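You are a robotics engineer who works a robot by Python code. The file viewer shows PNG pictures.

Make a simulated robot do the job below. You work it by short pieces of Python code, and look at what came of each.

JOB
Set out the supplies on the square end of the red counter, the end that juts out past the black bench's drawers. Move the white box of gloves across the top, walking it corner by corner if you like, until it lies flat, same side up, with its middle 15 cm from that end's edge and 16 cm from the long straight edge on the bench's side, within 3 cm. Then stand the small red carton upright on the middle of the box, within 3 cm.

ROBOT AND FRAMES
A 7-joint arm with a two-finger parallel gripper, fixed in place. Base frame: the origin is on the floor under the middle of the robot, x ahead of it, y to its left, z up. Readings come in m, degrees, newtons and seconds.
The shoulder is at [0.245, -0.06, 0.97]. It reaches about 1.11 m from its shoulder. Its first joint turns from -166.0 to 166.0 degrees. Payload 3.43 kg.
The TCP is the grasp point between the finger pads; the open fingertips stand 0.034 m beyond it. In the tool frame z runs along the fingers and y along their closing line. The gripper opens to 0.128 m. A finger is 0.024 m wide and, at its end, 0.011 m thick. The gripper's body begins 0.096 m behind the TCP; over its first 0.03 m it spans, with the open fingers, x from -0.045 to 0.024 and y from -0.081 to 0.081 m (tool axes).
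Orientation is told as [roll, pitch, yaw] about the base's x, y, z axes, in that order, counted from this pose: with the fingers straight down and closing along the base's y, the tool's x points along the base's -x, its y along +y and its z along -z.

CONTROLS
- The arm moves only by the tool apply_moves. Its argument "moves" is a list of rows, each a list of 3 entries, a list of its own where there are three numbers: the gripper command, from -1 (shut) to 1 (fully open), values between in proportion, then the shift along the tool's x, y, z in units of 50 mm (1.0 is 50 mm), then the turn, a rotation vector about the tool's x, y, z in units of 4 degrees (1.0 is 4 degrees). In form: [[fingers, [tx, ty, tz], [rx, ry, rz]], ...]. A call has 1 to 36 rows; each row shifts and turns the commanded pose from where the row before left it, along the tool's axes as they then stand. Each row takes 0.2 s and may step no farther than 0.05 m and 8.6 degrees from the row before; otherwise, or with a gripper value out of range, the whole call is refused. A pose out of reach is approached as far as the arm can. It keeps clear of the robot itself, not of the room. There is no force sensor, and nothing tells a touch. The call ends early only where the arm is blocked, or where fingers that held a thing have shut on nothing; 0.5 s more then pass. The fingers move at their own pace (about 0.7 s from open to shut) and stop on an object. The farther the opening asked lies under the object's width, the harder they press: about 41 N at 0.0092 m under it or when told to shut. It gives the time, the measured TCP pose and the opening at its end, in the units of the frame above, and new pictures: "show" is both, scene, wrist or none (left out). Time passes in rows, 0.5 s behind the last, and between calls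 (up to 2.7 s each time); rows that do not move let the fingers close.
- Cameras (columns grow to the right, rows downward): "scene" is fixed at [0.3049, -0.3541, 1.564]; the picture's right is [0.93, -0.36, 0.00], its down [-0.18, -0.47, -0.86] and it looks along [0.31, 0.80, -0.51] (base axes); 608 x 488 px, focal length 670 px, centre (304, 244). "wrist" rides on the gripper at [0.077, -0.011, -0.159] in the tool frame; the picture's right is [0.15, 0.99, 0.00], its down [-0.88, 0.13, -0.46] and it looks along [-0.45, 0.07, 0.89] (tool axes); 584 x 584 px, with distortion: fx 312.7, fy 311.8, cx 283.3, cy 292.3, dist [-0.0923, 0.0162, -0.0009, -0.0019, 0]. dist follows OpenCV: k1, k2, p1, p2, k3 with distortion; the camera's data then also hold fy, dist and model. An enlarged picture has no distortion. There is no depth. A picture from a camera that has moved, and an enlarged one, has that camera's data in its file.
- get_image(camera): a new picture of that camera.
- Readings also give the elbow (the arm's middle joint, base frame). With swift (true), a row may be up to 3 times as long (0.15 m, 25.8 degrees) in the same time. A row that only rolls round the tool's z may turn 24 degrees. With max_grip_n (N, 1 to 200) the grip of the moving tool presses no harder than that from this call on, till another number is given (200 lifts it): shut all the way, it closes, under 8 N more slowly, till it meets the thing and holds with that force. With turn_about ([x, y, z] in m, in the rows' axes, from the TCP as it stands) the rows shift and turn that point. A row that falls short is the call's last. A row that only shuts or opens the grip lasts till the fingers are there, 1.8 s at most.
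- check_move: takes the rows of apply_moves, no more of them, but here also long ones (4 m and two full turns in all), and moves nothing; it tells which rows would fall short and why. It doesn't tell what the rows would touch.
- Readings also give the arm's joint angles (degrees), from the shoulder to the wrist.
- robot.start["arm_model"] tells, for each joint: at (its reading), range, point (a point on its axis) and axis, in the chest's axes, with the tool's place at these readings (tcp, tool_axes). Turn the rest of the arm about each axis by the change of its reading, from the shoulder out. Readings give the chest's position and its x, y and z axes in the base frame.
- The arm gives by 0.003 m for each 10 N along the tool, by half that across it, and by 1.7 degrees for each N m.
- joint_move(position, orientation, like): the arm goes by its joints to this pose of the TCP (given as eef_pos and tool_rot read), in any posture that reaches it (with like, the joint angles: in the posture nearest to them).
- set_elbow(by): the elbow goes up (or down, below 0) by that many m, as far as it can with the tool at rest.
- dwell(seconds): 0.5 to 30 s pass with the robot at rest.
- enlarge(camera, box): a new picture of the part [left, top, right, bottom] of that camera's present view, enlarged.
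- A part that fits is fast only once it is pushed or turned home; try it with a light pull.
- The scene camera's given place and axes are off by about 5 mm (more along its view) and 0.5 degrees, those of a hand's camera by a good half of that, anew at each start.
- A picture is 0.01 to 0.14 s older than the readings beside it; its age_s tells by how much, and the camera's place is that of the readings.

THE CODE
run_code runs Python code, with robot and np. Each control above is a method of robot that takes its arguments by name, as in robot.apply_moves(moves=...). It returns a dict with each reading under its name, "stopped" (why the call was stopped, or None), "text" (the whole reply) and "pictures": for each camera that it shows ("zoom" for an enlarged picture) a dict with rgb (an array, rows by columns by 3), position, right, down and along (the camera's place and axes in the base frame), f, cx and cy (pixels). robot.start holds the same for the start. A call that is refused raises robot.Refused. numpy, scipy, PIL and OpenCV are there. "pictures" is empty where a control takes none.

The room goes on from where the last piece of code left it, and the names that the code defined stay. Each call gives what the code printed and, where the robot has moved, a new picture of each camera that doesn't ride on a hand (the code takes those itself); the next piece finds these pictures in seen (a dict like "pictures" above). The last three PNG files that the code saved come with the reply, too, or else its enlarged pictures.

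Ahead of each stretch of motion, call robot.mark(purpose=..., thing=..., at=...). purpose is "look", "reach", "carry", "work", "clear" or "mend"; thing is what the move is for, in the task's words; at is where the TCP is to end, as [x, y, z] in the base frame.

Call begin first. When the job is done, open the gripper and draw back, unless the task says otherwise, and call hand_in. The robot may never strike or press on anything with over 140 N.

Request:
begin()

```text
The code runs in /workdir/runs/start0.
clock: 0.0
eef_pos: [0.1051, 0.3868, 1.2993]
tool_rot: [0.1, 0.0, 0.0]
finger_gap: 0.1282
joint angles: [-116.8, 6.2, -7.9, 70.6, 0.5, 103.5, 108.4]
elbow: [0.2104, 0.0177, 1.4184]
chest position: [0.2578, -0.0001, 0.967]
chest axes: [[0.9999, 0.0, -0.0136], [0.0, 1.0, 0.0], [0.0136, 0.0, 0.9999]]
at 0 s; pictures: scene
```

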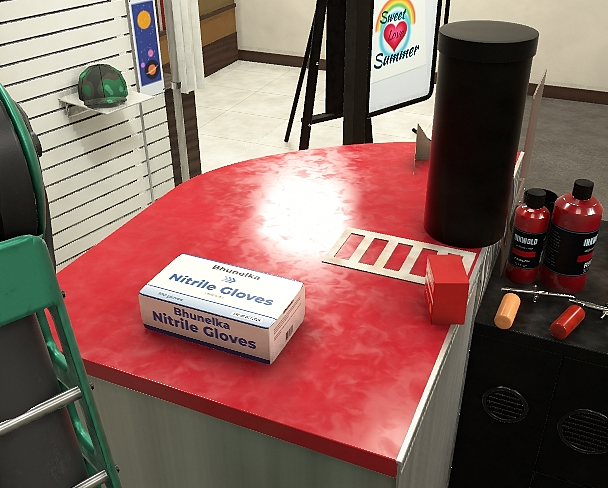

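```python
import json
from PIL import Image
s=robot.start
for k,v in s.items():
    if k!='pictures': print(k, v)
for k,p in s['pictures'].items():
    print(k,{a:b for a,b in p.items() if a!='rgb'})
w=robot.get_image(camera='wrist')
p=w['pictures']['wrist']
print({a:b for a,b in p.items() if a!='rgb'})
Image.fromarray(p['rgb']).save('w0.png')
w0=p
sc0=s['pictures']['scene']
Image.fromarray(sc0['rgb']).resize((1216,976),Image.LANCZOS).save('s0.png')
```

```text
stopped None
text clock: 0.0
eef_pos: [0.1051, 0.3868, 1.2993]
tool_rot: [0.1, 0.0, 0.0]
finger_gap: 0.1282
joint angles: [-116.8, 6.2, -7.9, 70.6, 0.5, 103.5, 108.4]
elbow: [0.2104, 0.0177, 1.4184]
chest position: [0.2578, -0.0001, 0.967]
chest axes: [[0.9999, 0.0, -0.0136], [0.0, 1.0, 0.0], [0.0136, 0.0, 0.9999]]
clock 0.0
eef_pos [0.1051, 0.3868, 1.2993]
tool_rot [0.1, 0.0, 0.0]
finger_gap 0.1282
joint angles [-116.8, 6.2, -7.9, 70.6, 0.5, 103.5, 108.4]
elbow [0.2104, 0.0177, 1.4184]
chest position [0.2578, -0.0001, 0.967]
chest axes [[0.9999, 0.0, -0.0136], [0.0, 1.0, 0.0], [0.0136, 0.0, 0.9999]]
arm_model {'at': [-116.79, 6.19, -7.91, 70.57, 0.53, 103.46, 108.41], 'range': [[-164.0, 164.0], [-84.0, 118.0], [-147.0, 147.0], [2.0, 147.0], [-84.0, 84.0], [-115.0, 115.0], [-172.0, 172.0]], 'point': [[-0.0112, -0.06, -0.1465], [-0.0132, -0.06, 0.0034], [-0.0217, -0.0469, 0.1393], [-0.0547, 0.0228, 0.4517], [-0.1551, 0.3059, 0.5637], [-0.1822, 0.3855, 0.5832], [-0.1803, 0.3856, 0.5132]], 'axis': [[0.0136, 0.0, -0.9999], [-0.8926, -0.4507, -0.0121], [-0.0621, 0.0962, 0.9934], [-0.9455, -0.3244, -0.0277], [-0.0477, 0.2223, -0.9738], [-0.9485, -0.3159, -0.0256], [0.0265, 0.0015, -0.9996]], 'slides': [False, False, False, False, False, False, False], 'tcp': [-0.1755, 0.3858, 0.3323], 'tool_axes': [[-0.9996, 0.0, -0.0265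], [-0.0001, 1.0, 0.0015], [0.0265, 0.0015, -0.9996]]}
scene {'position': array([ 0.3049, -0.3541,  1.564 ]), 'right': array([ 0.9322, -0.3619,  0.    ]), 'down': array([-0.1838, -0.4736, -0.8614]), 'along': array([ 0.3117,  0.803 , -0.508 ]), 'f': 670.4, 'cx': 304.0, 'cy': 244.0, 'age_s': 0.028}
wrist {'position': array([0.028 , 0.3746, 1.4565]), 'right': array([-0.1459,  0.9893,  0.0033]), 'down': array([0.8812, 0.1285, 0.455 ]), 'along': array([ 0.4497,  0.0693, -0.8905]), 'f': 312.7, 'cx': 283.3, 'cy': 292.3, 'fy': 311.8, 'dist': array([-0.0923,  0.0162, -0.0009, -0.0019,  0.    ]), 'model': 'radial', 'age_s': 0.047}
{'position': array([0.028 , 0.3746, 1.4565]), 'right': array([-0.1459,  0.9893,  0.0033]), 'down': array([0.8812, 0.1285, 0.455 ]), 'along': array([ 0.4497,  0.0693, -0.8905]), 'f': 312.7, 'cx': 283.3, 'cy': 292.3, 'fy': 311.8, 'dist': array([-0.0923,  0.0162, -0.0009, -0.0019,  0.    ]), 'model': 'radial', 'age_s': 0.047}
at 0 s; pictures: w0.png, s0.png
```

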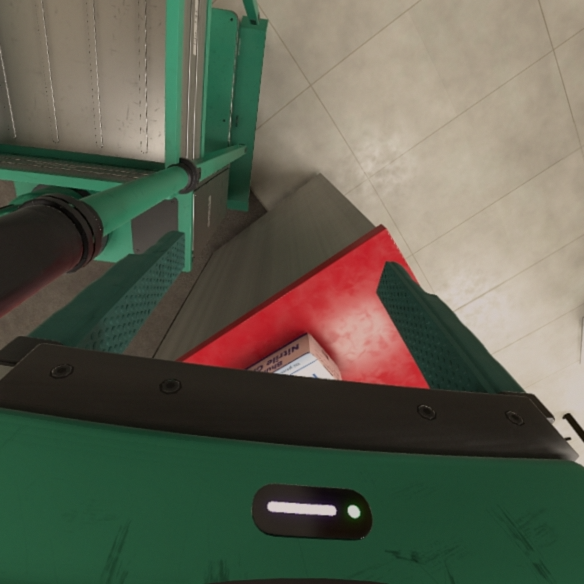

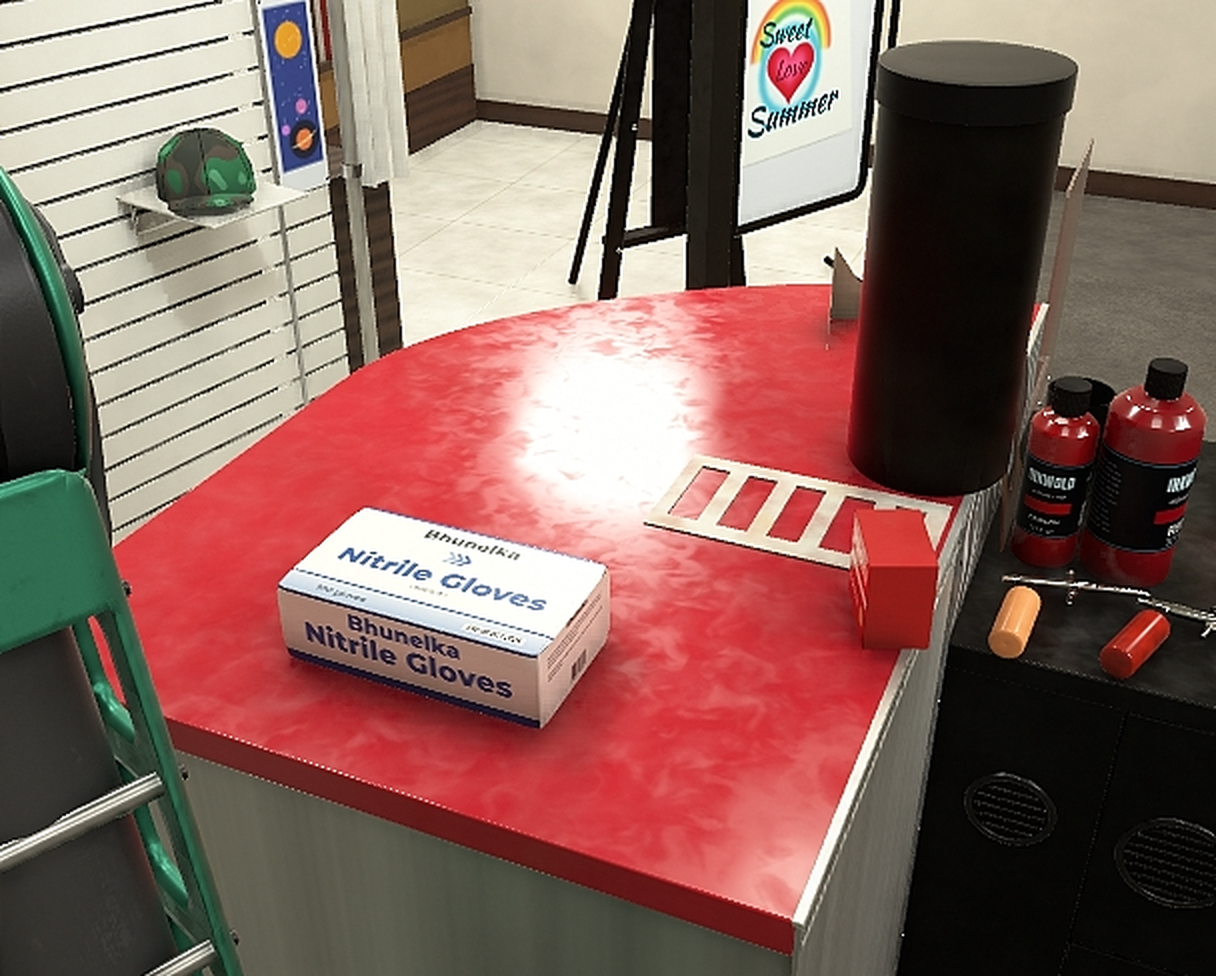

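```python
def zoom(cam,box,name):
    r=robot.enlarge(camera=cam,box=box)
    p=r['pictures']['zoom']
    Image.fromarray(p['rgb']).save(name)
    print(name,p['rgb'].shape,{a:b for a,b in p.items() if a!='rgb'})
    return p
zb=zoom('scene',[125,235,325,385],'zb.png')
zc=zoom('scene',[395,235,505,345],'zc.png')
zw=zoom('wrist',[220,200,440,420],'zw.png')
```

```text
zb.png (488, 608, 3) {'position': array([ 0.3049, -0.3541,  1.564 ]), 'right': array([ 0.9322, -0.3619,  0.    ]), 'down': array([-0.1838, -0.4736, -0.8614]), 'along': array([ 0.3117,  0.803 , -0.508 ]), 'f': 2038.0, 'cx': 544.2, 'cy': 43.4, 'age_s': 0.028}
zc.png (488, 608, 3) {'position': array([ 0.3049, -0.3541,  1.564 ]), 'right': array([ 0.9322, -0.3619,  0.    ]), 'down': array([-0.1838, -0.4736, -0.8614]), 'along': array([ 0.3117,  0.803 , -0.508 ]), 'f': 2974.1, 'cx': -343.7, 'cy': 39.9, 'age_s': 0.028}
zw.png (584, 584, 3) {'position': array([0.028 , 0.3746, 1.4565]), 'right': array([-0.1459,  0.9893,  0.0033]), 'down': array([0.8812, 0.1285, 0.455 ]), 'along': array([ 0.4497,  0.0693, -0.8905]), 'f': 796.2, 'cx': 165.4, 'cy': 243.4, 'age_s': 0.047}
at 0 s; pictures: zb.png, zc.png, zw.png
```

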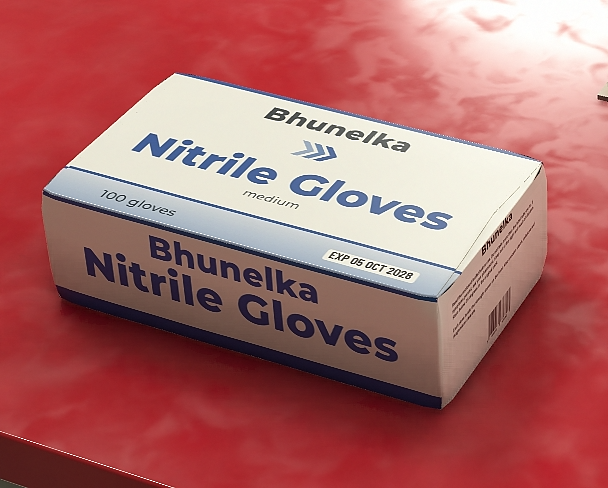

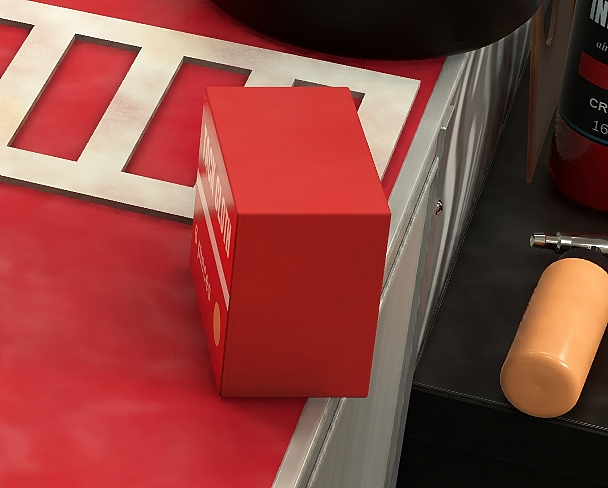

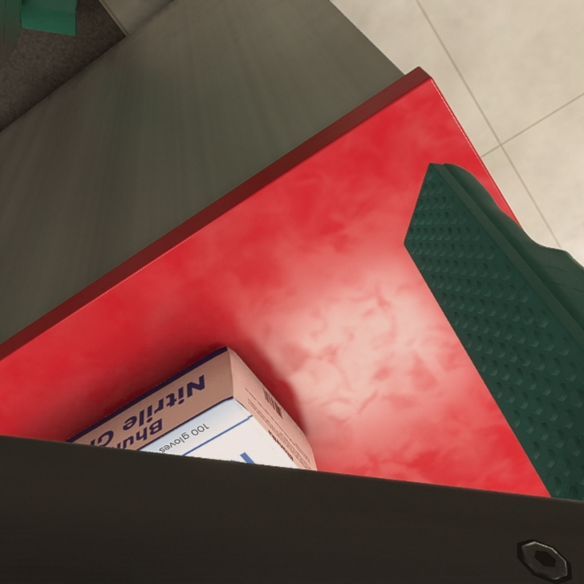

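```python
import cv2
def ray(p,u,v):
    if 'dist' in p and p.get('dist') is not None:
        K=np.array([[p['f'],0,p['cx']],[0,p['fy'],p['cy']],[0,0,1]])
        x,y=cv2.undistortPoints(np.array([[[u,v]]],float),K,np.array(p['dist']))[0,0]
    else:
        x=(u-p['cx'])/p['f'];y=(v-p['cy'])/p['f']
    d=x*np.array(p['right'])+y*np.array(p['down'])+np.array(p['along'])
    return np.array(p['position']),d/np.linalg.norm(d)
def tri(*rays):
    A=np.zeros((3,3));b=np.zeros(3)
    for o,d in rays:
        M=np.eye(3)-np.outer(d,d);A+=M;b+=M@o
    x=np.linalg.solve(A,b)
    return x,[np.linalg.norm(np.cross(x-o,d)) for o,d in rays]
def onz(p,u,v,z):
    o,d=ray(p,u,v);return o+d*(z-o[2])/d[2]
def proj(p,X):
    X=np.atleast_2d(X)-np.array(p['position'])
    c=np.stack([X@p['right'],X@p['down'],X@p['along']],1)
    if p.get('dist') is not None:
        K=np.array([[p['f'],0,p['cx']],[0,p['fy'],p['cy']],[0,0,1]])
        return cv2.projectPoints(c,np.zeros(3),np.zeros(3),K,np.array(p['dist']))[0][:,0]
    return np.stack([c[:,0]/c[:,2]*p['f']+p['cx'],c[:,1]/c[:,2]*p['f']+p['cy']],1)
np.set_printoptions(precision=4,suppress=True)
print(tri(ray(zb,42,193),ray(zw,233,397)))
print(tri(ray(zb,61,299),ray(zw,227,347)))
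ze=zoom('scene',[330,360,490,488],'ze.png')
zl=zoom('scene',[20,230,220,420],'zl.png')
zf=zoom('scene',[400,100,608,300],'zf.png')
```

```text
(array([0.3694, 0.4751, 1.0094]), [np.float64(0.002573532476339785), np.float64(0.0025735324763399067)])
(array([0.3708, 0.4757, 0.9456]), [np.float64(0.0024840120953646383), np.float64(0.002484012095364645)])
ze.png (488, 608, 3) {'position': array([ 0.3049, -0.3541,  1.564 ]), 'right': array([ 0.9322, -0.3619,  0.    ]), 'down': array([-0.1838, -0.4736, -0.8614]), 'along': array([ 0.3117,  0.803 , -0.508 ]), 'f': 2547.5, 'cx': -98.8, 'cy': -439.2, 'age_s': 0.028}
zl.png (488, 608, 3) {'position': array([ 0.3049, -0.3541,  1.564 ]), 'right': array([ 0.9322, -0.3619,  0.    ]), 'down': array([-0.1838, -0.4736, -0.8614]), 'along': array([ 0.3117,  0.803 , -0.508 ]), 'f': 1721.8, 'cx': 776.6, 'cy': 36.0, 'age_s': 0.028}
zf.png (488, 608, 3) {'position': array([ 0.3049, -0.3541,  1.564 ]), 'right': array([ 0.9322, -0.3619,  0.    ]), 'down': array([-0.1838, -0.4736, -0.8614]), 'along': array([ 0.3117,  0.803 , -0.508 ]), 'f': 1635.7, 'cx': -133.8, 'cy': 351.4, 'age_s': 0.028}
at 0 s; pictures: ze.png, zl.png, zf.png
```

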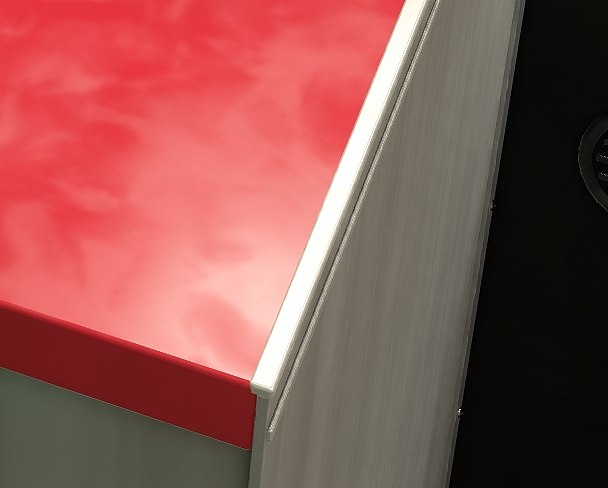

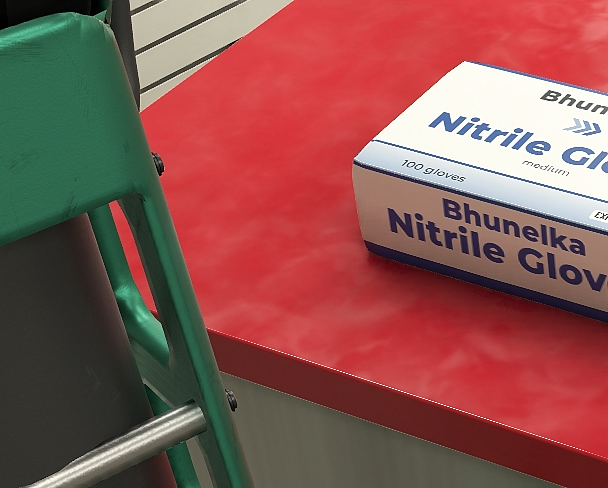

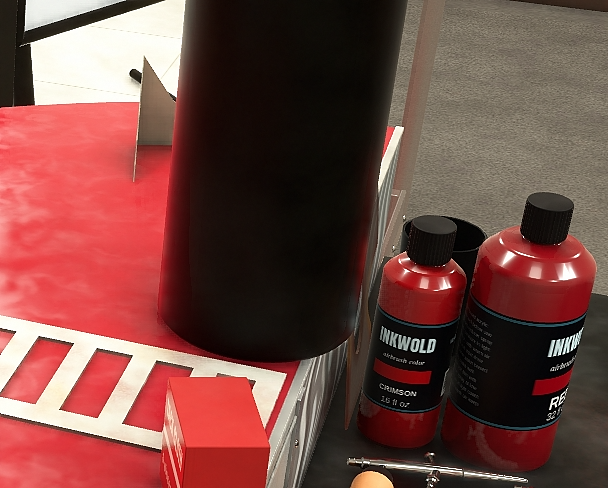

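```python
for Z in (0.94,0.945,0.95):
    print('Z',Z)
    e=[onz(ze,0,301,Z),onz(ze,250,382,Z),onz(zl,208,329,Z),onz(zl,607,458,Z)]
    ew=[onz(zw,0,358,Z),onz(zw,432,78,Z),onz(zw,519,223,Z)]
    print('end',np.array(e),np.array(ew))
    l=[onz(ze,250,382,Z),onz(ze,403,0,Z),onz(zc,273,487,Z),onz(zc,309,398,Z),onz(zc,446,58,Z)]
    print('long',np.array(l))
    print('trim',onz(ze,272,389,Z),onz(ze,428,0,Z))
    print('box bottom',onz(zb,61,299,Z),onz(zb,441,409,Z),onz(zb,545,270,Z))
    H=0.064
    print('box top',np.array([onz(zb,*q,Z+H) for q in [(42,193),(437,301),(544,162),(175,73)]]))
    print('carton bottom',onz(zc,220,397,Z),onz(zc,369,398,Z),onz(zc,190,262,Z))
    for H in (0.07,0.075,0.08):
        print('carton top',H,np.array([onz(zc,*q,Z+H) for q in [(237,214),(391,214),(348,87),(205,87)]]))
```

```text
Z 0.94
end [[0.5472 0.1819 0.94  ]
 [0.6068 0.1231 0.94  ]
 [0.2788 0.4485 0.94  ]
 [0.4566 0.2729 0.94  ]] [[0.4076 0.301  0.94  ]
 [0.1423 0.5709 0.94  ]
 [0.2358 0.6644 0.94  ]]
long [[0.6068 0.1231 0.94  ]
 [0.7456 0.2638 0.94  ]
 [0.7722 0.2888 0.94  ]
 [0.809  0.3258 0.94  ]
 [0.9834 0.5019 0.94  ]]
trim [0.6118 0.1181 0.94  ] [0.7543 0.2604 0.94  ]
box bottom [0.3734 0.486  0.94  ] [0.523  0.3394 0.94  ] [0.6063 0.4212 0.94  ]
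box top [[0.3721 0.4865 1.004 ]
 [0.5223 0.3378 1.004 ]
 [0.6068 0.424  1.004 ]
 [0.4557 0.573  1.004 ]]
carton bottom [0.7808 0.3374 0.94  ] [0.8282 0.3184 0.94  ] [0.8122 0.412  0.94  ]
carton top 0.07 [[0.784  0.3449 1.01  ]
 [0.8319 0.3263 1.01  ]
 [0.8631 0.4014 1.01  ]
 [0.8155 0.4198 1.01  ]]
carton top 0.075 [[0.7797 0.3386 1.015 ]
 [0.8272 0.3202 1.015 ]
 [0.8581 0.3945 1.015 ]
 [0.8109 0.4129 1.015 ]]
carton top 0.08 [[0.7754 0.3323 1.02  ]
 [0.8224 0.3141 1.02  ]
 [0.853  0.3877 1.02  ]
 [0.8063 0.4059 1.02  ]]
Z 0.945
end [[0.5453 0.1776 0.945 ]
 [0.6044 0.1192 0.945 ]
 [0.279  0.4421 0.945 ]
 [0.4554 0.2679 0.945 ]] [[0.4039 0.3017 0.945 ]
 [0.1412 0.569  0.945 ]
 [0.2338 0.6616 0.945 ]]
long [[0.6044 0.1192 0.945 ]
 [0.742  0.2588 0.945 ]
 [0.7684 0.2836 0.945 ]
 [0.8049 0.3204 0.945 ]
 [0.978  0.495  0.945 ]]
trim [0.6094 0.1143 0.945 ] [0.7507 0.2555 0.945 ]
box bottom [0.3729 0.4793 0.945 ] [0.5212 0.3339 0.945 ] [0.6039 0.415  0.945 ]
box top [[0.3715 0.479  1.009 ]
 [0.5203 0.3316 1.009 ]
 [0.6041 0.417  1.009 ]
 [0.4543 0.5647 1.009 ]]
carton bottom [0.777  0.3318 0.945 ] [0.824 0.313 0.945] [0.8081 0.4059 0.945 ]
carton top 0.07 [[0.7797 0.3386 1.015 ]
 [0.8272 0.3202 1.015 ]
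 [0.8581 0.3945 1.015 ]
 [0.8109 0.4129 1.015 ]]
carton top 0.075 [[0.7754 0.3323 1.02  ]
 [0.8224 0.3141 1.02  ]
 [0.853  0.3877 1.02  ]
 [0.8063 0.4059 1.02  ]]
carton top 0.08 [[0.7711 0.326  1.025 ]
 [0.8176 0.3079 1.025 ]
 [0.848  0.3809 1.025 ]
 [0.8017 0.3989 1.025 ]]
Z 0.95
end [[0.5433 0.1733 0.95  ]
 [0.6019 0.1154 0.95  ]
 [0.2792 0.4356 0.95  ]
 [0.4542 0.2628 0.95  ]] [[0.4003 0.3024 0.95  ]
 [0.1401 0.5671 0.95  ]
 [0.2318 0.6588 0.95  ]]
long [[0.6019 0.1154 0.95  ]
 [0.7385 0.2539 0.95  ]
 [0.7647 0.2785 0.95  ]
 [0.8009 0.3149 0.95  ]
 [0.9726 0.4881 0.95  ]]
trim [0.6069 0.1105 0.95  ] [0.7471 0.2505 0.95  ]
box bottom [0.3723 0.4726 0.95  ] [0.5195 0.3283 0.95  ] [0.6015 0.4088 0.95  ]
box top [[0.3709 0.4714 1.014 ]
 [0.5184 0.3254 1.014 ]
 [0.6014 0.4101 1.014 ]
 [0.453  0.5564 1.014 ]]
carton bottom [0.7732 0.3263 0.95  ] [0.8198 0.3076 0.95  ] [0.804  0.3998 0.95  ]
carton top 0.07 [[0.7754 0.3323 1.02  ]
 [0.8224 0.3141 1.02  ]
 [0.853  0.3877 1.02  ]
 [0.8063 0.4059 1.02  ]]
carton top 0.075 [[0.7711 0.326  1.025 ]
 [0.8176 0.3079 1.025 ]
 [0.848  0.3809 1.025 ]
 [0.8017 0.3989 1.025 ]]
carton top 0.08 [[0.7667 0.3197 1.03  ]
 [0.8129 0.3018 1.03  ]
 [0.8429 0.3741 1.03  ]
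 [0.7971 0.3919 1.03  ]]
at 0 s; pictures: none, as the robot has not moved
```

```python
zc2=zoom('scene',[405,248,490,330],'zc2.png')
Z=0.945
A=np.array([0.8063,0.4059,1.02]);B=np.array([0.7754,0.3323,1.02])
src=proj(zc2,np.array([A,B,B-[0,0,.075],A-[0,0,.075]])).astype(np.float32)
M=cv2.getPerspectiveTransform(src,np.float32([[40,40],[440,40],[440,415],[40,415]]))
Image.fromarray(cv2.warpPerspective(zc2['rgb'],M,(480,455),flags=cv2.INTER_CUBIC)).save('face.png')
def ortho(p,Z,x0=0.1,x1=1.2,y0=0.0,y1=1.0,res=0.00125):
    xs=np.arange(x0,x1,res);ys=np.arange(y1,y0,-res)
    X,Y=np.meshgrid(xs,ys)
    uv=proj(p,np.stack([X.ravel(),Y.ravel(),np.full(X.size,Z)],1)).reshape(*X.shape,2).astype(np.float32)
    return cv2.remap(p['rgb'],uv[...,0],uv[...,1],cv2.INTER_LINEAR)
Image.fromarray(ortho(sc0,Z)).save('o.png')
print(onz(zf,160,315,Z),onz(zf,255,361,Z),onz(zf,352,332,Z))
```

```text
zc2.png (488, 608, 3) {'position': array([ 0.3049, -0.3541,  1.564 ]), 'right': array([ 0.9322, -0.3619,  0.    ]), 'down': array([-0.1838, -0.4736, -0.8614]), 'along': array([ 0.3117,  0.803 , -0.508 ]), 'f': 3989.6, 'cx': -550.0, 'cy': -23.8, 'age_s': 0.028}
[0.9168 0.5938 0.945 ] [0.947  0.5076 0.945 ] [1.0395 0.5178 0.945 ]
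at 0 s; pictures: zc2.png, face.png, o.png
```

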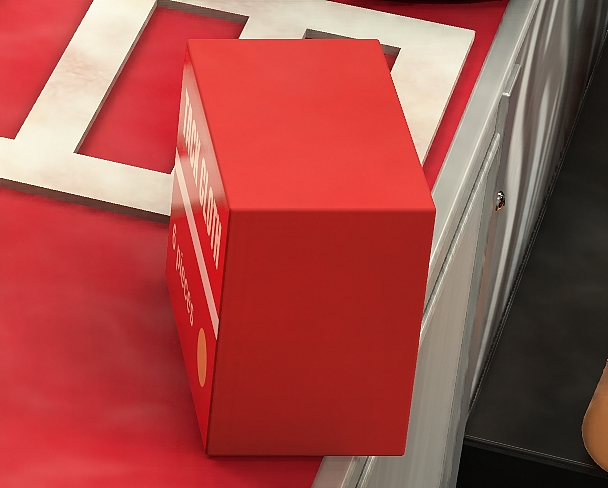

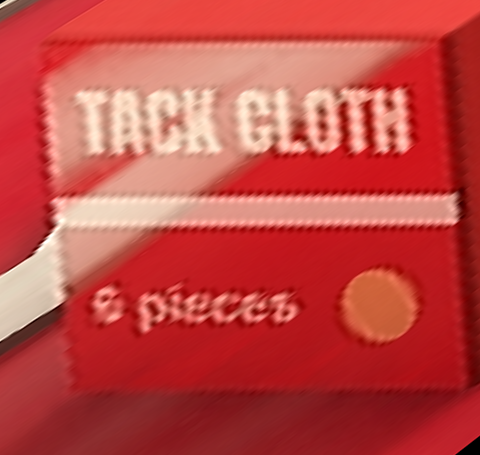

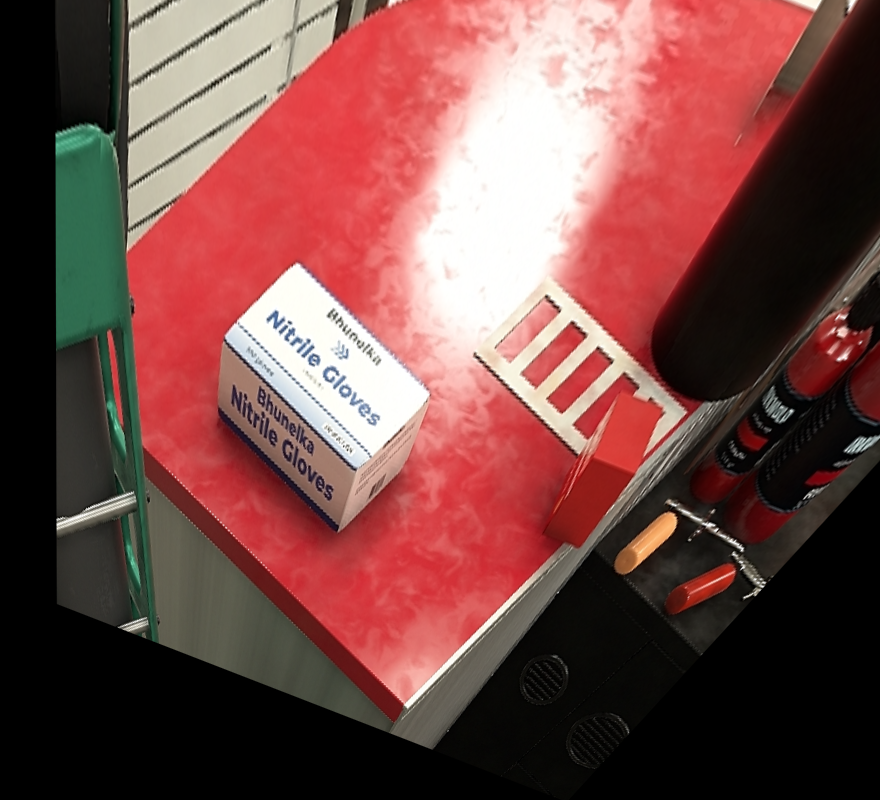

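```python
from scipy.spatial.transform import Rotation as Rot, Slerp
R0=np.diag([-1.,1,-1])
def Rof(rpy): return Rot.from_euler('xyz',rpy,degrees=True).as_matrix()@R0
def gcmd(gap): return float(np.clip(gap/0.128*2-1,-1,1))
state={'p':np.array(s['eef_pos']),'R':Rof(s['tool_rot']),'g':1.0}
def rows_from(poses,st=None):
    st=st or state
    p,R=st['p'],st['R'];rows=[]
    for (q,S,g) in poses:
        t=R.T@(q-p)/0.05
        r=Rot.from_matrix(R.T@S).as_rotvec(degrees=True)/4
        rows.append([float(g),[float(a) for a in t],[float(a) for a in r]])
        p,R=q,S
    return rows
def ease(t): return 0.5-0.5*np.cos(np.pi*t)
def bez(P,t):
    P=[np.array(a,float) for a in P]
    while len(P)>1: P=[a*(1-t)+b*t for a,b in zip(P[:-1],P[1:])]
    return P[0]
def path(ctrl,rpy,g,n,st=None):
    st=st or state
    P=[st['p']]+list(ctrl)
    ts=np.linspace(0,1,400);pts=np.array([bez(P,t) for t in ts])
    L=np.r_[0,np.cumsum(np.linalg.norm(np.diff(pts,axis=0),axis=1))]+ts*1e-9
    sl=Slerp([0,1],Rot.from_matrix([st['R'],Rof(rpy)]))
    out=[]
    for i in range(1,n+1):
        e=min(1.0,ease(i/n));t=np.interp(e*L[-1],L,ts)
        out.append((bez(P,t),sl(e).as_matrix(),st['g']+(g-st['g'])*e))
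    return out
def endst(poses): return dict(p=poses[-1][0],R=poses[-1][1],g=poses[-1][2])
def go(poses,show='wrist',**kw):
    r=robot.apply_moves(moves=rows_from(poses),show=show,**kw)
    state.update(endst(poses))
    print(r['text']);print('stopped',r['stopped'],'cmd',state['p'])
    return r
U=np.array([-0.710,0.704,0]);V=np.array([0.704,0.710,0])
hov=np.array([0.4129,0.5219,1.11])+0.045*U
P1=path([[0.30,0.52,1.29],hov],[0,0,-45],gcmd(0.065),14)
P2=path([[hov[0],hov[1],1.0]],[0,0,-45],gcmd(0.065),6,endst(P1))
P3=path([P2[-1][0]-0.19*U],[0,0,-45],gcmd(0.065),12,endst(P2))
print(robot.check_move(moves=rows_from(P1+P2+P3))['text'])
```

```text
every row is in reach
at 0 s; pictures: scene
```

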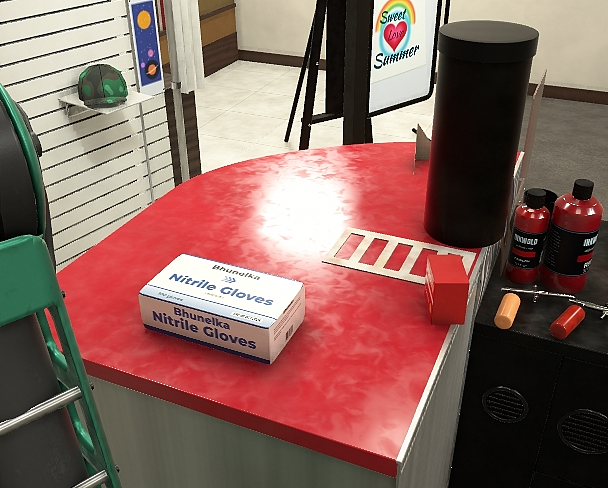

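```python
robot.mark(purpose='reach',thing='white box of gloves',at=[float(a) for a in hov])
r=go(P1,'both')
w1=r['pictures']['wrist'];s1=r['pictures']['scene'];r1=r
Image.fromarray(w1['rgb']).resize((1168,1168),Image.LANCZOS).save('w1.png')
```

```text
clock: 3.9
eef_pos: [0.3792, 0.5521, 1.1116]
tool_rot: [0.2, 0.3, -45.2]
finger_gap: 0.0651
joint angles: [-78.6, 23.9, 6.5, 72.3, 27.2, 82.7, 102.7]
elbow: [0.2854, 0.1592, 1.3705]
joints allow a turn about the tool's z of: [120.0, -360.0]
chest position: [0.2575, -0.0, 0.967]
chest axes: [[0.9999, 0.0, -0.0136], [0.0, 1.0, -0.0001], [0.0136, 0.0001, 0.9999]]
stopped None cmd [0.381  0.5536 1.11  ]
at 4 s; pictures: scene, w1.png
```

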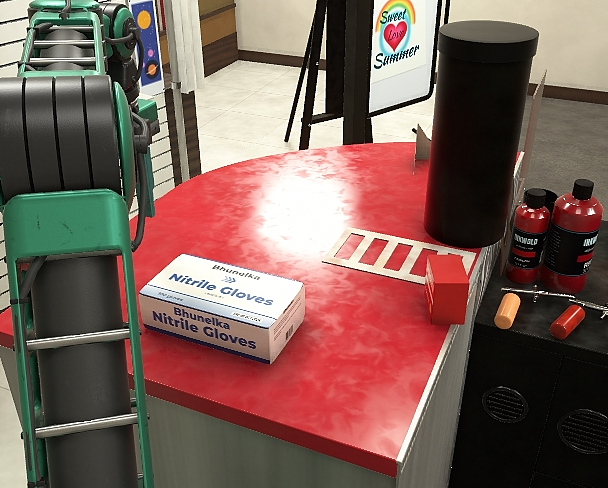

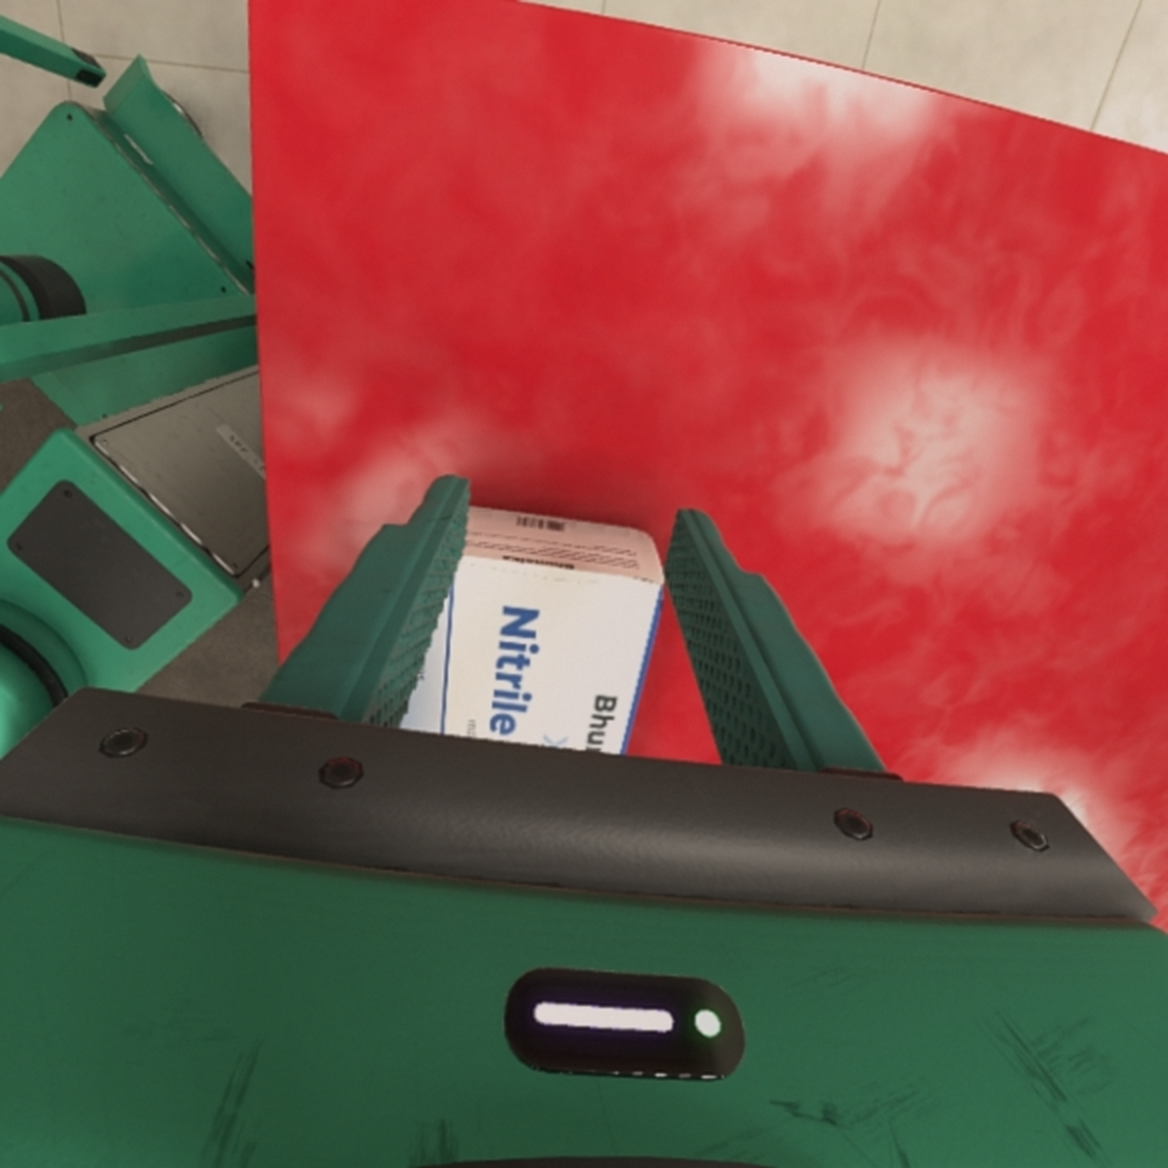

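```python
zw1=zoom('wrist',[195,230,355,390],'zw1.png')
zs1=zoom('scene',[0,230,160,360],'zs1.png')
for Z in (0.935,0.945,0.955,0.965):
    print(Z)
    a=np.array([onz(w1,(u-.5)/2,(v-.5)/2,Z) for u,v in [(249,10),(256,300),(277,650)]])
    print(' end w1',(a@V), 'w0',np.array([onz(zw,0,358,Z),onz(zw,432,78,Z)])@V,'sc',np.array([onz(ze,250,382,Z),onz(zl,208,329,Z)])@V)
    a=np.array([onz(w1,(u-.5)/2,(v-.5)/2,Z) for u,v in [(520,1),(860,70),(1160,152)]])
    print(' left w1',a@U,'w0',np.array([onz(zw,432,78,Z),onz(zw,519,223,Z)])@U,'sc',np.array([onz(zl,141,112,Z),onz(zl,295,0,Z)])@U)
```

```text
zw1.png (584, 584, 3) {'position': array([0.3153, 0.5975, 1.2683]), 'right': array([0.5967, 0.8024, 0.0035]), 'down': array([ 0.7146, -0.5335,  0.4524]), 'along': array([ 0.3649, -0.2674, -0.8918]), 'f': 1122.6, 'cx': 321.9, 'cy': 226.2, 'age_s': 0.025}
zs1.png (488, 608, 3) {'position': array([ 0.3049, -0.3541,  1.564 ]), 'right': array([ 0.9322, -0.3619,  0.    ]), 'down': array([-0.1838, -0.4736, -0.8614]), 'along': array([ 0.3117,  0.803 , -0.508 ]), 'f': 2516.5, 'cx': 1141.2, 'cy': 52.6, 'age_s': 0.039}
0.935
 end w1 [0.4959 0.4949 0.4935] w0 [0.5027 0.5076] sc [0.519  0.5191]
 left w1 [0.3043 0.304  0.303 ] w0 [0.3014 0.3009] sc [0.31   0.3104]
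0.945
 end w1 [0.5004 0.4994 0.498 ] w0 [0.4986 0.5034] sc [0.5101 0.5102]
 left w1 [0.3011 0.3008 0.2999] w0 [0.3003 0.2998] sc [0.2977 0.2981]
0.955
 end w1 [0.5049 0.504  0.5026] w0 [0.4944 0.4991] sc [0.5013 0.5014]
 left w1 [0.2978 0.2976 0.2967] w0 [0.2992 0.2987] sc [0.2853 0.2857]
0.965
 end w1 [0.5094 0.5085 0.5072] w0 [0.4902 0.4949] sc [0.4924 0.4926]
 left w1 [0.2946 0.2944 0.2935] w0 [0.2981 0.2976] sc [0.273  0.2734]
at 4 s; pictures: zw1.png, zs1.png
```

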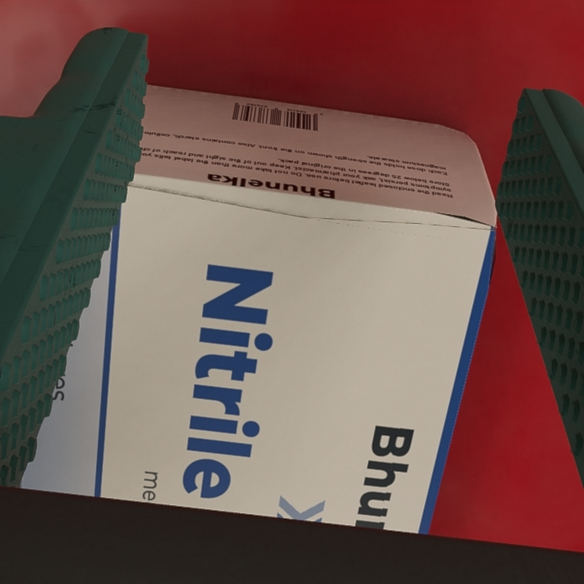

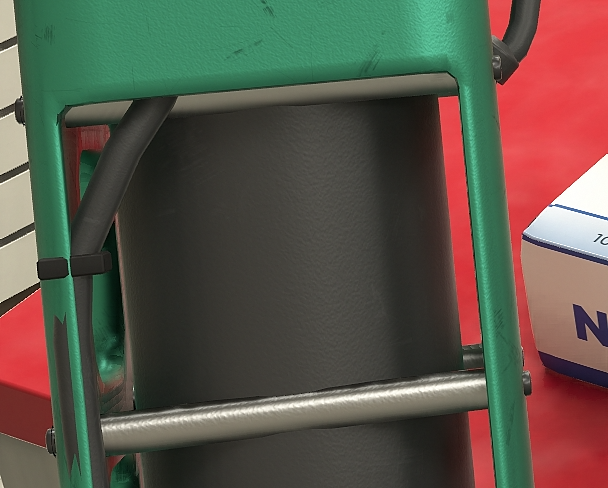

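```python
Z=0.947
uv=lambda X:np.array([np.array(X)@U,np.array(X)@V]).T
print('far top corner',tri(ray(zw1,496,228),ray(zb,175,73)))
print('stripe',tri(ray(zw1,123,186),ray(zw,250,416)),tri(ray(zw1,123,186),ray(zb,66,167)))
print('N corner',tri(ray(zw1,207,264),ray(zw,241,455)),tri(ray(zw1,207,264),ray(zb,131,151)))
print('w1 top',uv([onz(zw1,496,228,Z+.064),onz(zw1,430,533,Z+.064),onz(zw1,128,186,Z+.064)]))
print('w1 bottom',uv([onz(zw1,150,85,Z),onz(zw1,300,103,Z),onz(zw1,462,128,Z)]))
print('w0',uv([onz(zw,233,397,Z+.064),onz(zw,227,347,Z)]))
print('sc top',uv([onz(zb,*q,Z+.064) for q in [(42,193),(437,301),(544,162),(175,73)]]))
print('sc bottom',uv([onz(zb,61,299,Z),onz(zb,441,409,Z),onz(zb,545,270,Z)]))
print('long',uv([onz(ze,250,382,Z),onz(ze,403,0,Z),onz(zc,446,58,Z)]),'trim',uv([onz(ze,272,389,Z),onz(ze,428,0,Z)]))
print('tcp',uv(r1['eef_pos']),uv(state['p']))
```

```text
far top corner (array([0.4504, 0.5563, 1.0125]), [np.float64(0.0029993095878731056), np.float64(0.0029993095878731563)])
stripe (array([0.3805, 0.4879, 1.0115]), [np.float64(0.0009742161368729212), np.float64(0.0009742161368727071)]) (array([0.3829, 0.4882, 1.0142]), [np.float64(0.002243847004724017), np.float64(0.0022438470047240187)])
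N corner (array([0.4124, 0.4891, 1.0128]), [np.float64(0.001796417445383045), np.float64(0.0017964174453830599)]) (array([0.414 , 0.4906, 1.0136]), [np.float64(0.0032507902359210374), np.float64(0.003250790235921042)])
w1 top [[ 0.0735  0.71  ]
 [-0.0294  0.712 ]
 [ 0.0721  0.6155]]
w1 bottom [[0.0756 0.6123]
 [0.0763 0.6578]
 [0.0751 0.7082]]
w0 [[0.0741 0.5932]
 [0.0733 0.5952]]
sc top [[ 0.0715  0.5993]
 [-0.1372  0.5995]
 [-0.1365  0.7187]
 [ 0.073   0.718 ]]
sc bottom [[ 0.071   0.6007]
 [-0.1361  0.6019]
 [-0.1377  0.7173]]
long [[-0.3455  0.5084]
 [-0.345   0.7038]
 [-0.3463  1.0365]] trim [[-0.3525  0.5084]
 [-0.3535  0.7074]]
tcp [0.1194 0.6589] [0.1192 0.6612]
at 4 s; pictures: none, as the robot has not moved
```

```python
U=U/np.linalg.norm(U);V=V/np.linalg.norm(V)
def W(u,v,z): return u*U+v*V+np.array([0,0,z])
pre=W(0.106,0.652,0.997)
robot.mark(purpose='reach',thing='white box of gloves',at=[float(a) for a in pre])
r=go(path([W(0.114,0.652,1.03),pre],[0,0,-44.7],gcmd(0.065),7),'wrist')
w2=r['pictures']['wrist'];r2=r
Image.fromarray(w2['rgb']).resize((876,876),Image.LANCZOS).save('w2.png')
print(uv(r['eef_pos']))
```

```text
clock: 5.6
eef_pos: [0.3822, 0.5364, 1.0001]
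tool_rot: [0.1, 0.1, -44.7]
finger_gap: 0.0651
joint angles: [-66.5, 24.9, 21.7, 88.3, 24.5, 66.2, 108.3]
elbow: [0.3226, 0.1549, 1.3673]
joints allow a turn about the tool's z of: [90.0, -260.0]
chest position: [0.2576, -0.0, 0.9669]
chest axes: [[0.9999, 0.0, -0.0137], [0.0, 1.0, 0.0], [0.0137, 0.0, 0.9999]]
stopped None cmd [0.3838 0.5376 0.997 ]
[0.1063 0.65  ]
at 6 s; pictures: scene, w2.png
```

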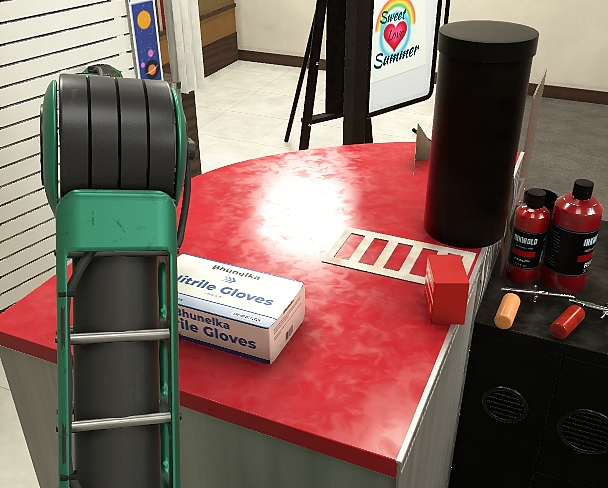

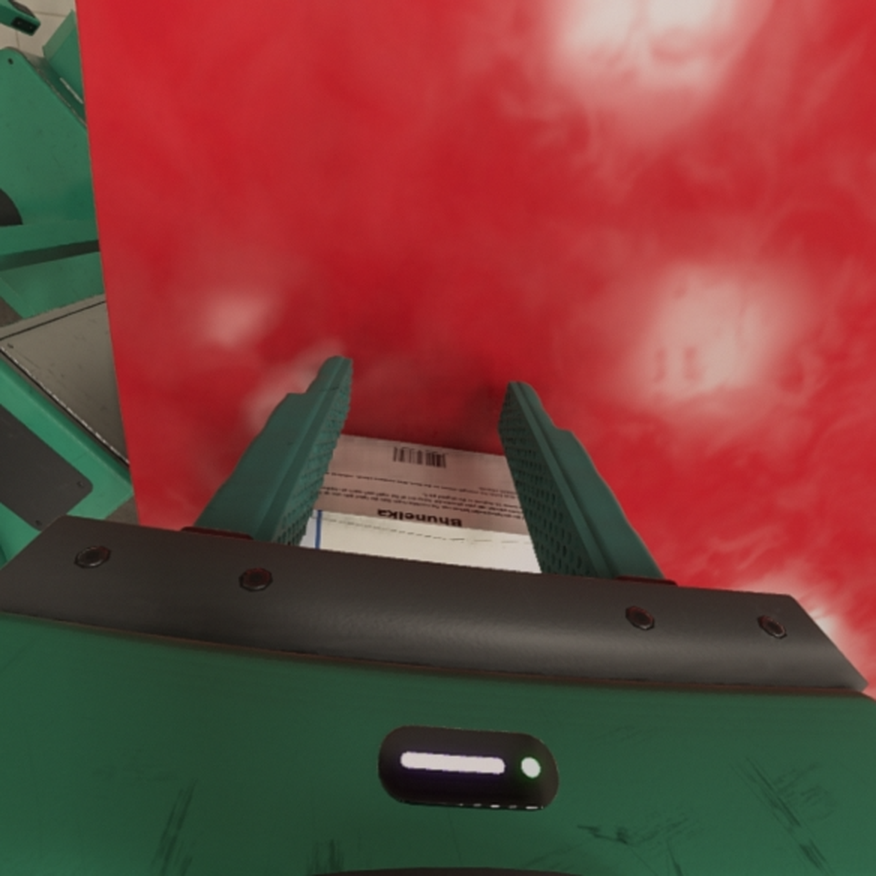

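```python
end=W(-0.064,0.652,0.997)
robot.mark(purpose='work',thing='white box of gloves',at=[float(a) for a in end])
r=go(path([end],[0,0,-44.7],gcmd(0.065),16),'wrist')
w3=r['pictures']['wrist'];r3=r
Image.fromarray(w3['rgb']).resize((876,876),Image.LANCZOS).save('w3.png')
print(uv(r['eef_pos']))
zb3=zoom('scene',[230,260,430,420],'zb3.png')
```

```text
clock: 9.1
eef_pos: [0.5034, 0.4171, 0.9992]
tool_rot: [0.2, 0.1, -44.6]
finger_gap: 0.0651
joint angles: [-49.9, 15.1, 18.3, 102.1, 11.6, 62.6, 101.9]
elbow: [0.3348, 0.0656, 1.4002]
joints allow a turn about the tool's z of: [90.0, -290.0]
chest position: [0.2575, -0.0001, 0.967]
chest axes: [[0.9999, 0.0, -0.0137], [0.0, 1.0, 0.0], [0.0137, 0.0, 0.9999]]
stopped None cmd [0.5045 0.4179 0.997 ]
[-0.0638  0.6506]
zb3.png (488, 608, 3) {'position': array([ 0.3049, -0.3541,  1.564 ]), 'right': array([ 0.9322, -0.3619,  0.    ]), 'down': array([-0.1838, -0.4736, -0.8614]), 'along': array([ 0.3117,  0.803 , -0.508 ]), 'f': 2038.0, 'cx': 225.0, 'cy': -47.8, 'age_s': 0.032}
at 9 s; pictures: scene, w3.png, zb3.png
```

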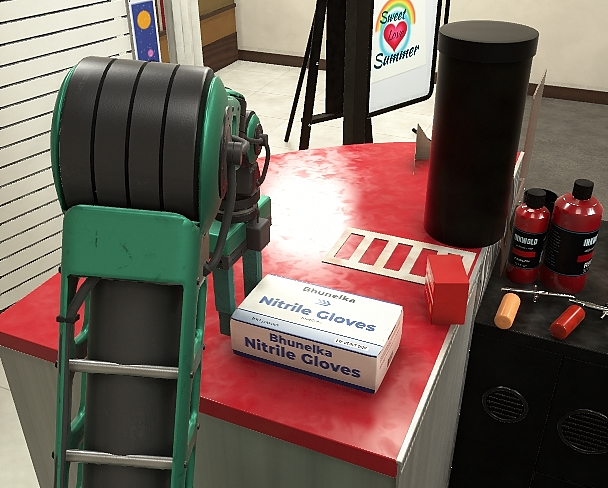

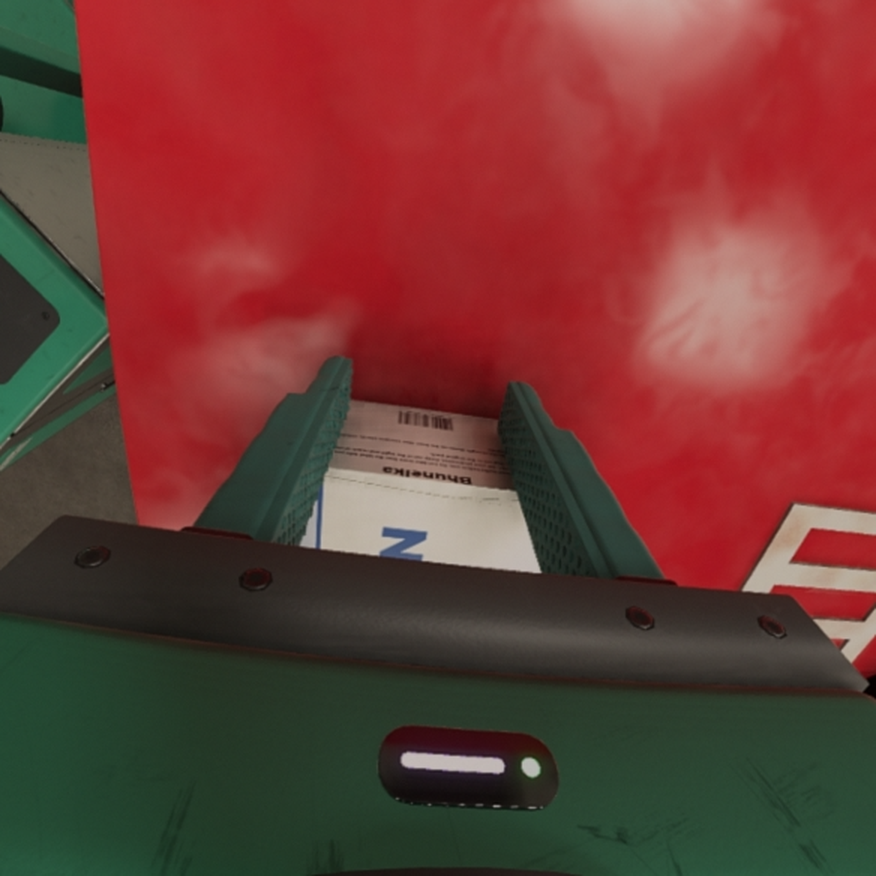

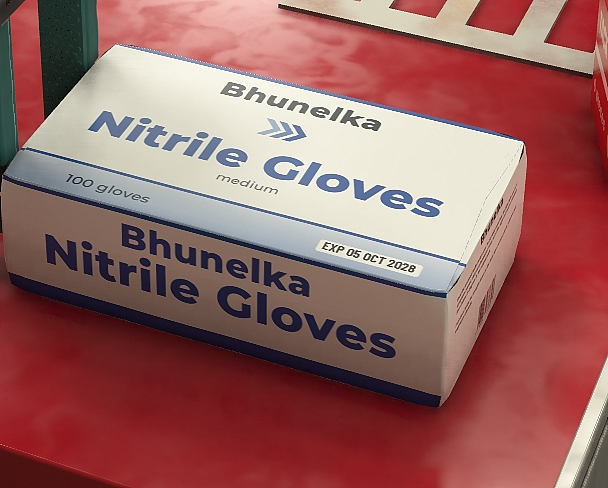

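```python
T=np.array([onz(zb3,*q,Z+.064) for q in [(2,176),(446,296),(524,141),(116,44)]])
print(uv(T),uv(T.mean(0)))
print('bottom',uv([onz(zb3,11,285,Z),onz(zb3,440,407,Z)]))
C=uv(onz(ze,250,382,Z));Ct=uv(onz(ze,272,389,Z))
print('from red corner',uv(T.mean(0))-C,'from trim',uv(T.mean(0))-Ct)
print('stencil corner', uv(onz(w3,793/1.5,503/1.5,Z+.003)),uv(onz(sc0,696/2,454/2,Z+.003)))
K=np.array([onz(zc2,*q,Z+.075) for q in [(229,210),(436,210),(379,39),(188,39)]])
print(K,K.mean(0),uv(K.mean(0)))
kc=K.mean(0)-0.007*V+0.002*U
for yaw in (-22.5,67.5,-112.5):
    h=np.array([kc[0],kc[1],1.11])
    Pa=path([state['p']+0.03*U+[0,0,0.03],state['p']+0.02*U+[0,0,0.16],state['p']+[0.05,0,0.16],h+[-0.05,0,0.04],h],[0,0,yaw],1,20)
    Pb=path([[kc[0],kc[1],1.005]],[0,0,yaw],1,6,endst(Pa))
    print(yaw,robot.check_move(moves=rows_from(Pa+Pb))['text'])
print(np.array([np.r_[uv(a[0]),a[0][2]] for a in Pa]))
```

```text
[[-0.0785  0.6009]
 [-0.2877  0.6018]
 [-0.2864  0.7207]
 [-0.0775  0.719 ]] [-0.1825  0.6606]
bottom [[-0.0785  0.6021]
 [-0.2878  0.6046]]
from red corner [0.1631 0.1522] from trim [0.1701 0.1521]
stencil corner [-0.1001  0.8673] [-0.1008  1.0086]
[[0.7736 0.3297 1.022 ]
 [0.8205 0.3115 1.022 ]
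 [0.8514 0.3851 1.022 ]
 [0.805  0.4031 1.022 ]] [0.8126 0.3573 1.022 ] [-0.3255  0.8259]
-22.5 every row is in reach
67.5 every row is in reach
-112.5 every row is in reach
[[-0.0623  0.652   0.9989]
 [-0.0581  0.652   1.0055]
 [-0.0537  0.6523  1.0174]
 [-0.0509  0.6531  1.0345]
 [-0.0514  0.6553  1.056 ]
 [-0.0575  0.66    1.0801]
 [-0.0712  0.6684  1.1033]
 [-0.0926  0.6806  1.1216]
 [-0.1188  0.6952  1.1334]
 [-0.1472  0.7111  1.1399]
 [-0.1761  0.7273  1.1424]
 [-0.2043  0.7432  1.1422]
 [-0.2308  0.7585  1.14  ]
 [-0.2551  0.7728  1.1364]
 [-0.2764  0.7857  1.1318]
 [-0.2941  0.797   1.1266]
 [-0.3077  0.8062  1.121 ]
 [-0.3169  0.8132  1.1156]
 [-0.322   0.8175  1.1116]
 [-0.3235  0.8189  1.11  ]]
at 9 s; pictures: scene
```

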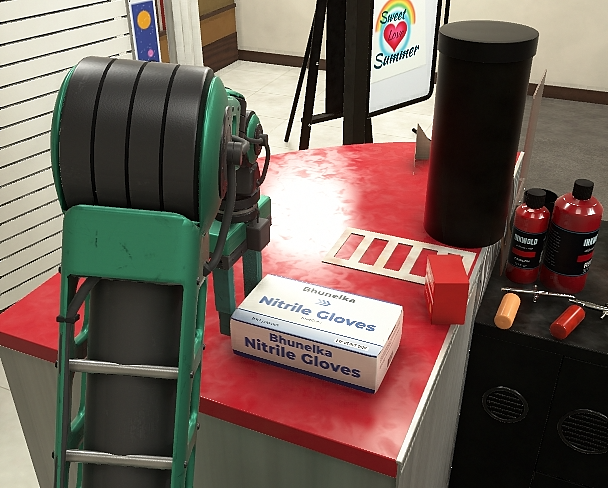

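```python
print('stencil',uv(onz(sc0,644/2,522/2,Z+.003)))
yaw=-22.5
h=np.array([kc[0],kc[1],1.10])
Pa=path([state['p']+0.035*U+[0,0,0.03],state['p']+0.02*U+[0,0,0.16],state['p']+[0.05,0,0.16],h+[-0.05,0,0.04],h],[0,0,yaw],1,18)
robot.mark(purpose='reach',thing='small red carton',at=[float(a) for a in h])
r=go(Pa,'wrist')
w4=r['pictures']['wrist'];r4=r
Image.fromarray(w4['rgb']).resize((1168,1168),Image.LANCZOS).save('w4.png')
zw4=zoom('wrist',[190,180,380,370],'zw4.png')
```

```text
stencil [-0.1016  0.8771]
clock: 13.8
eef_pos: [0.8054, 0.3515, 1.1017]
tool_rot: [-0.2, 0.0, -22.5]
finger_gap: 0.1271
joint angles: [-37.9, 31.8, -0.9, 60.1, 0.7, 87.7, 58.8]
elbow: [0.4649, 0.1105, 1.3371]
joints allow a turn about the tool's z of: [190.0, -300.0]
chest position: [0.2577, -0.0, 0.9669]
chest axes: [[0.9999, 0.0, -0.0138], [0.0, 1.0, 0.0], [0.0138, 0.0, 0.9999]]
stopped None cmd [0.8063 0.3538 1.1   ]
zw4.png (584, 584, 3) {'position': array([0.7281, 0.3709, 1.2587]), 'right': array([ 0.2404,  0.9707, -0.0036]), 'down': array([ 0.8645, -0.2124,  0.4556]), 'along': array([ 0.4415, -0.1127, -0.8901]), 'f': 939.9, 'cx': 285.8, 'cy': 345.6, 'age_s': 0.031}
at 14 s; pictures: scene, w4.png, zw4.png
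```

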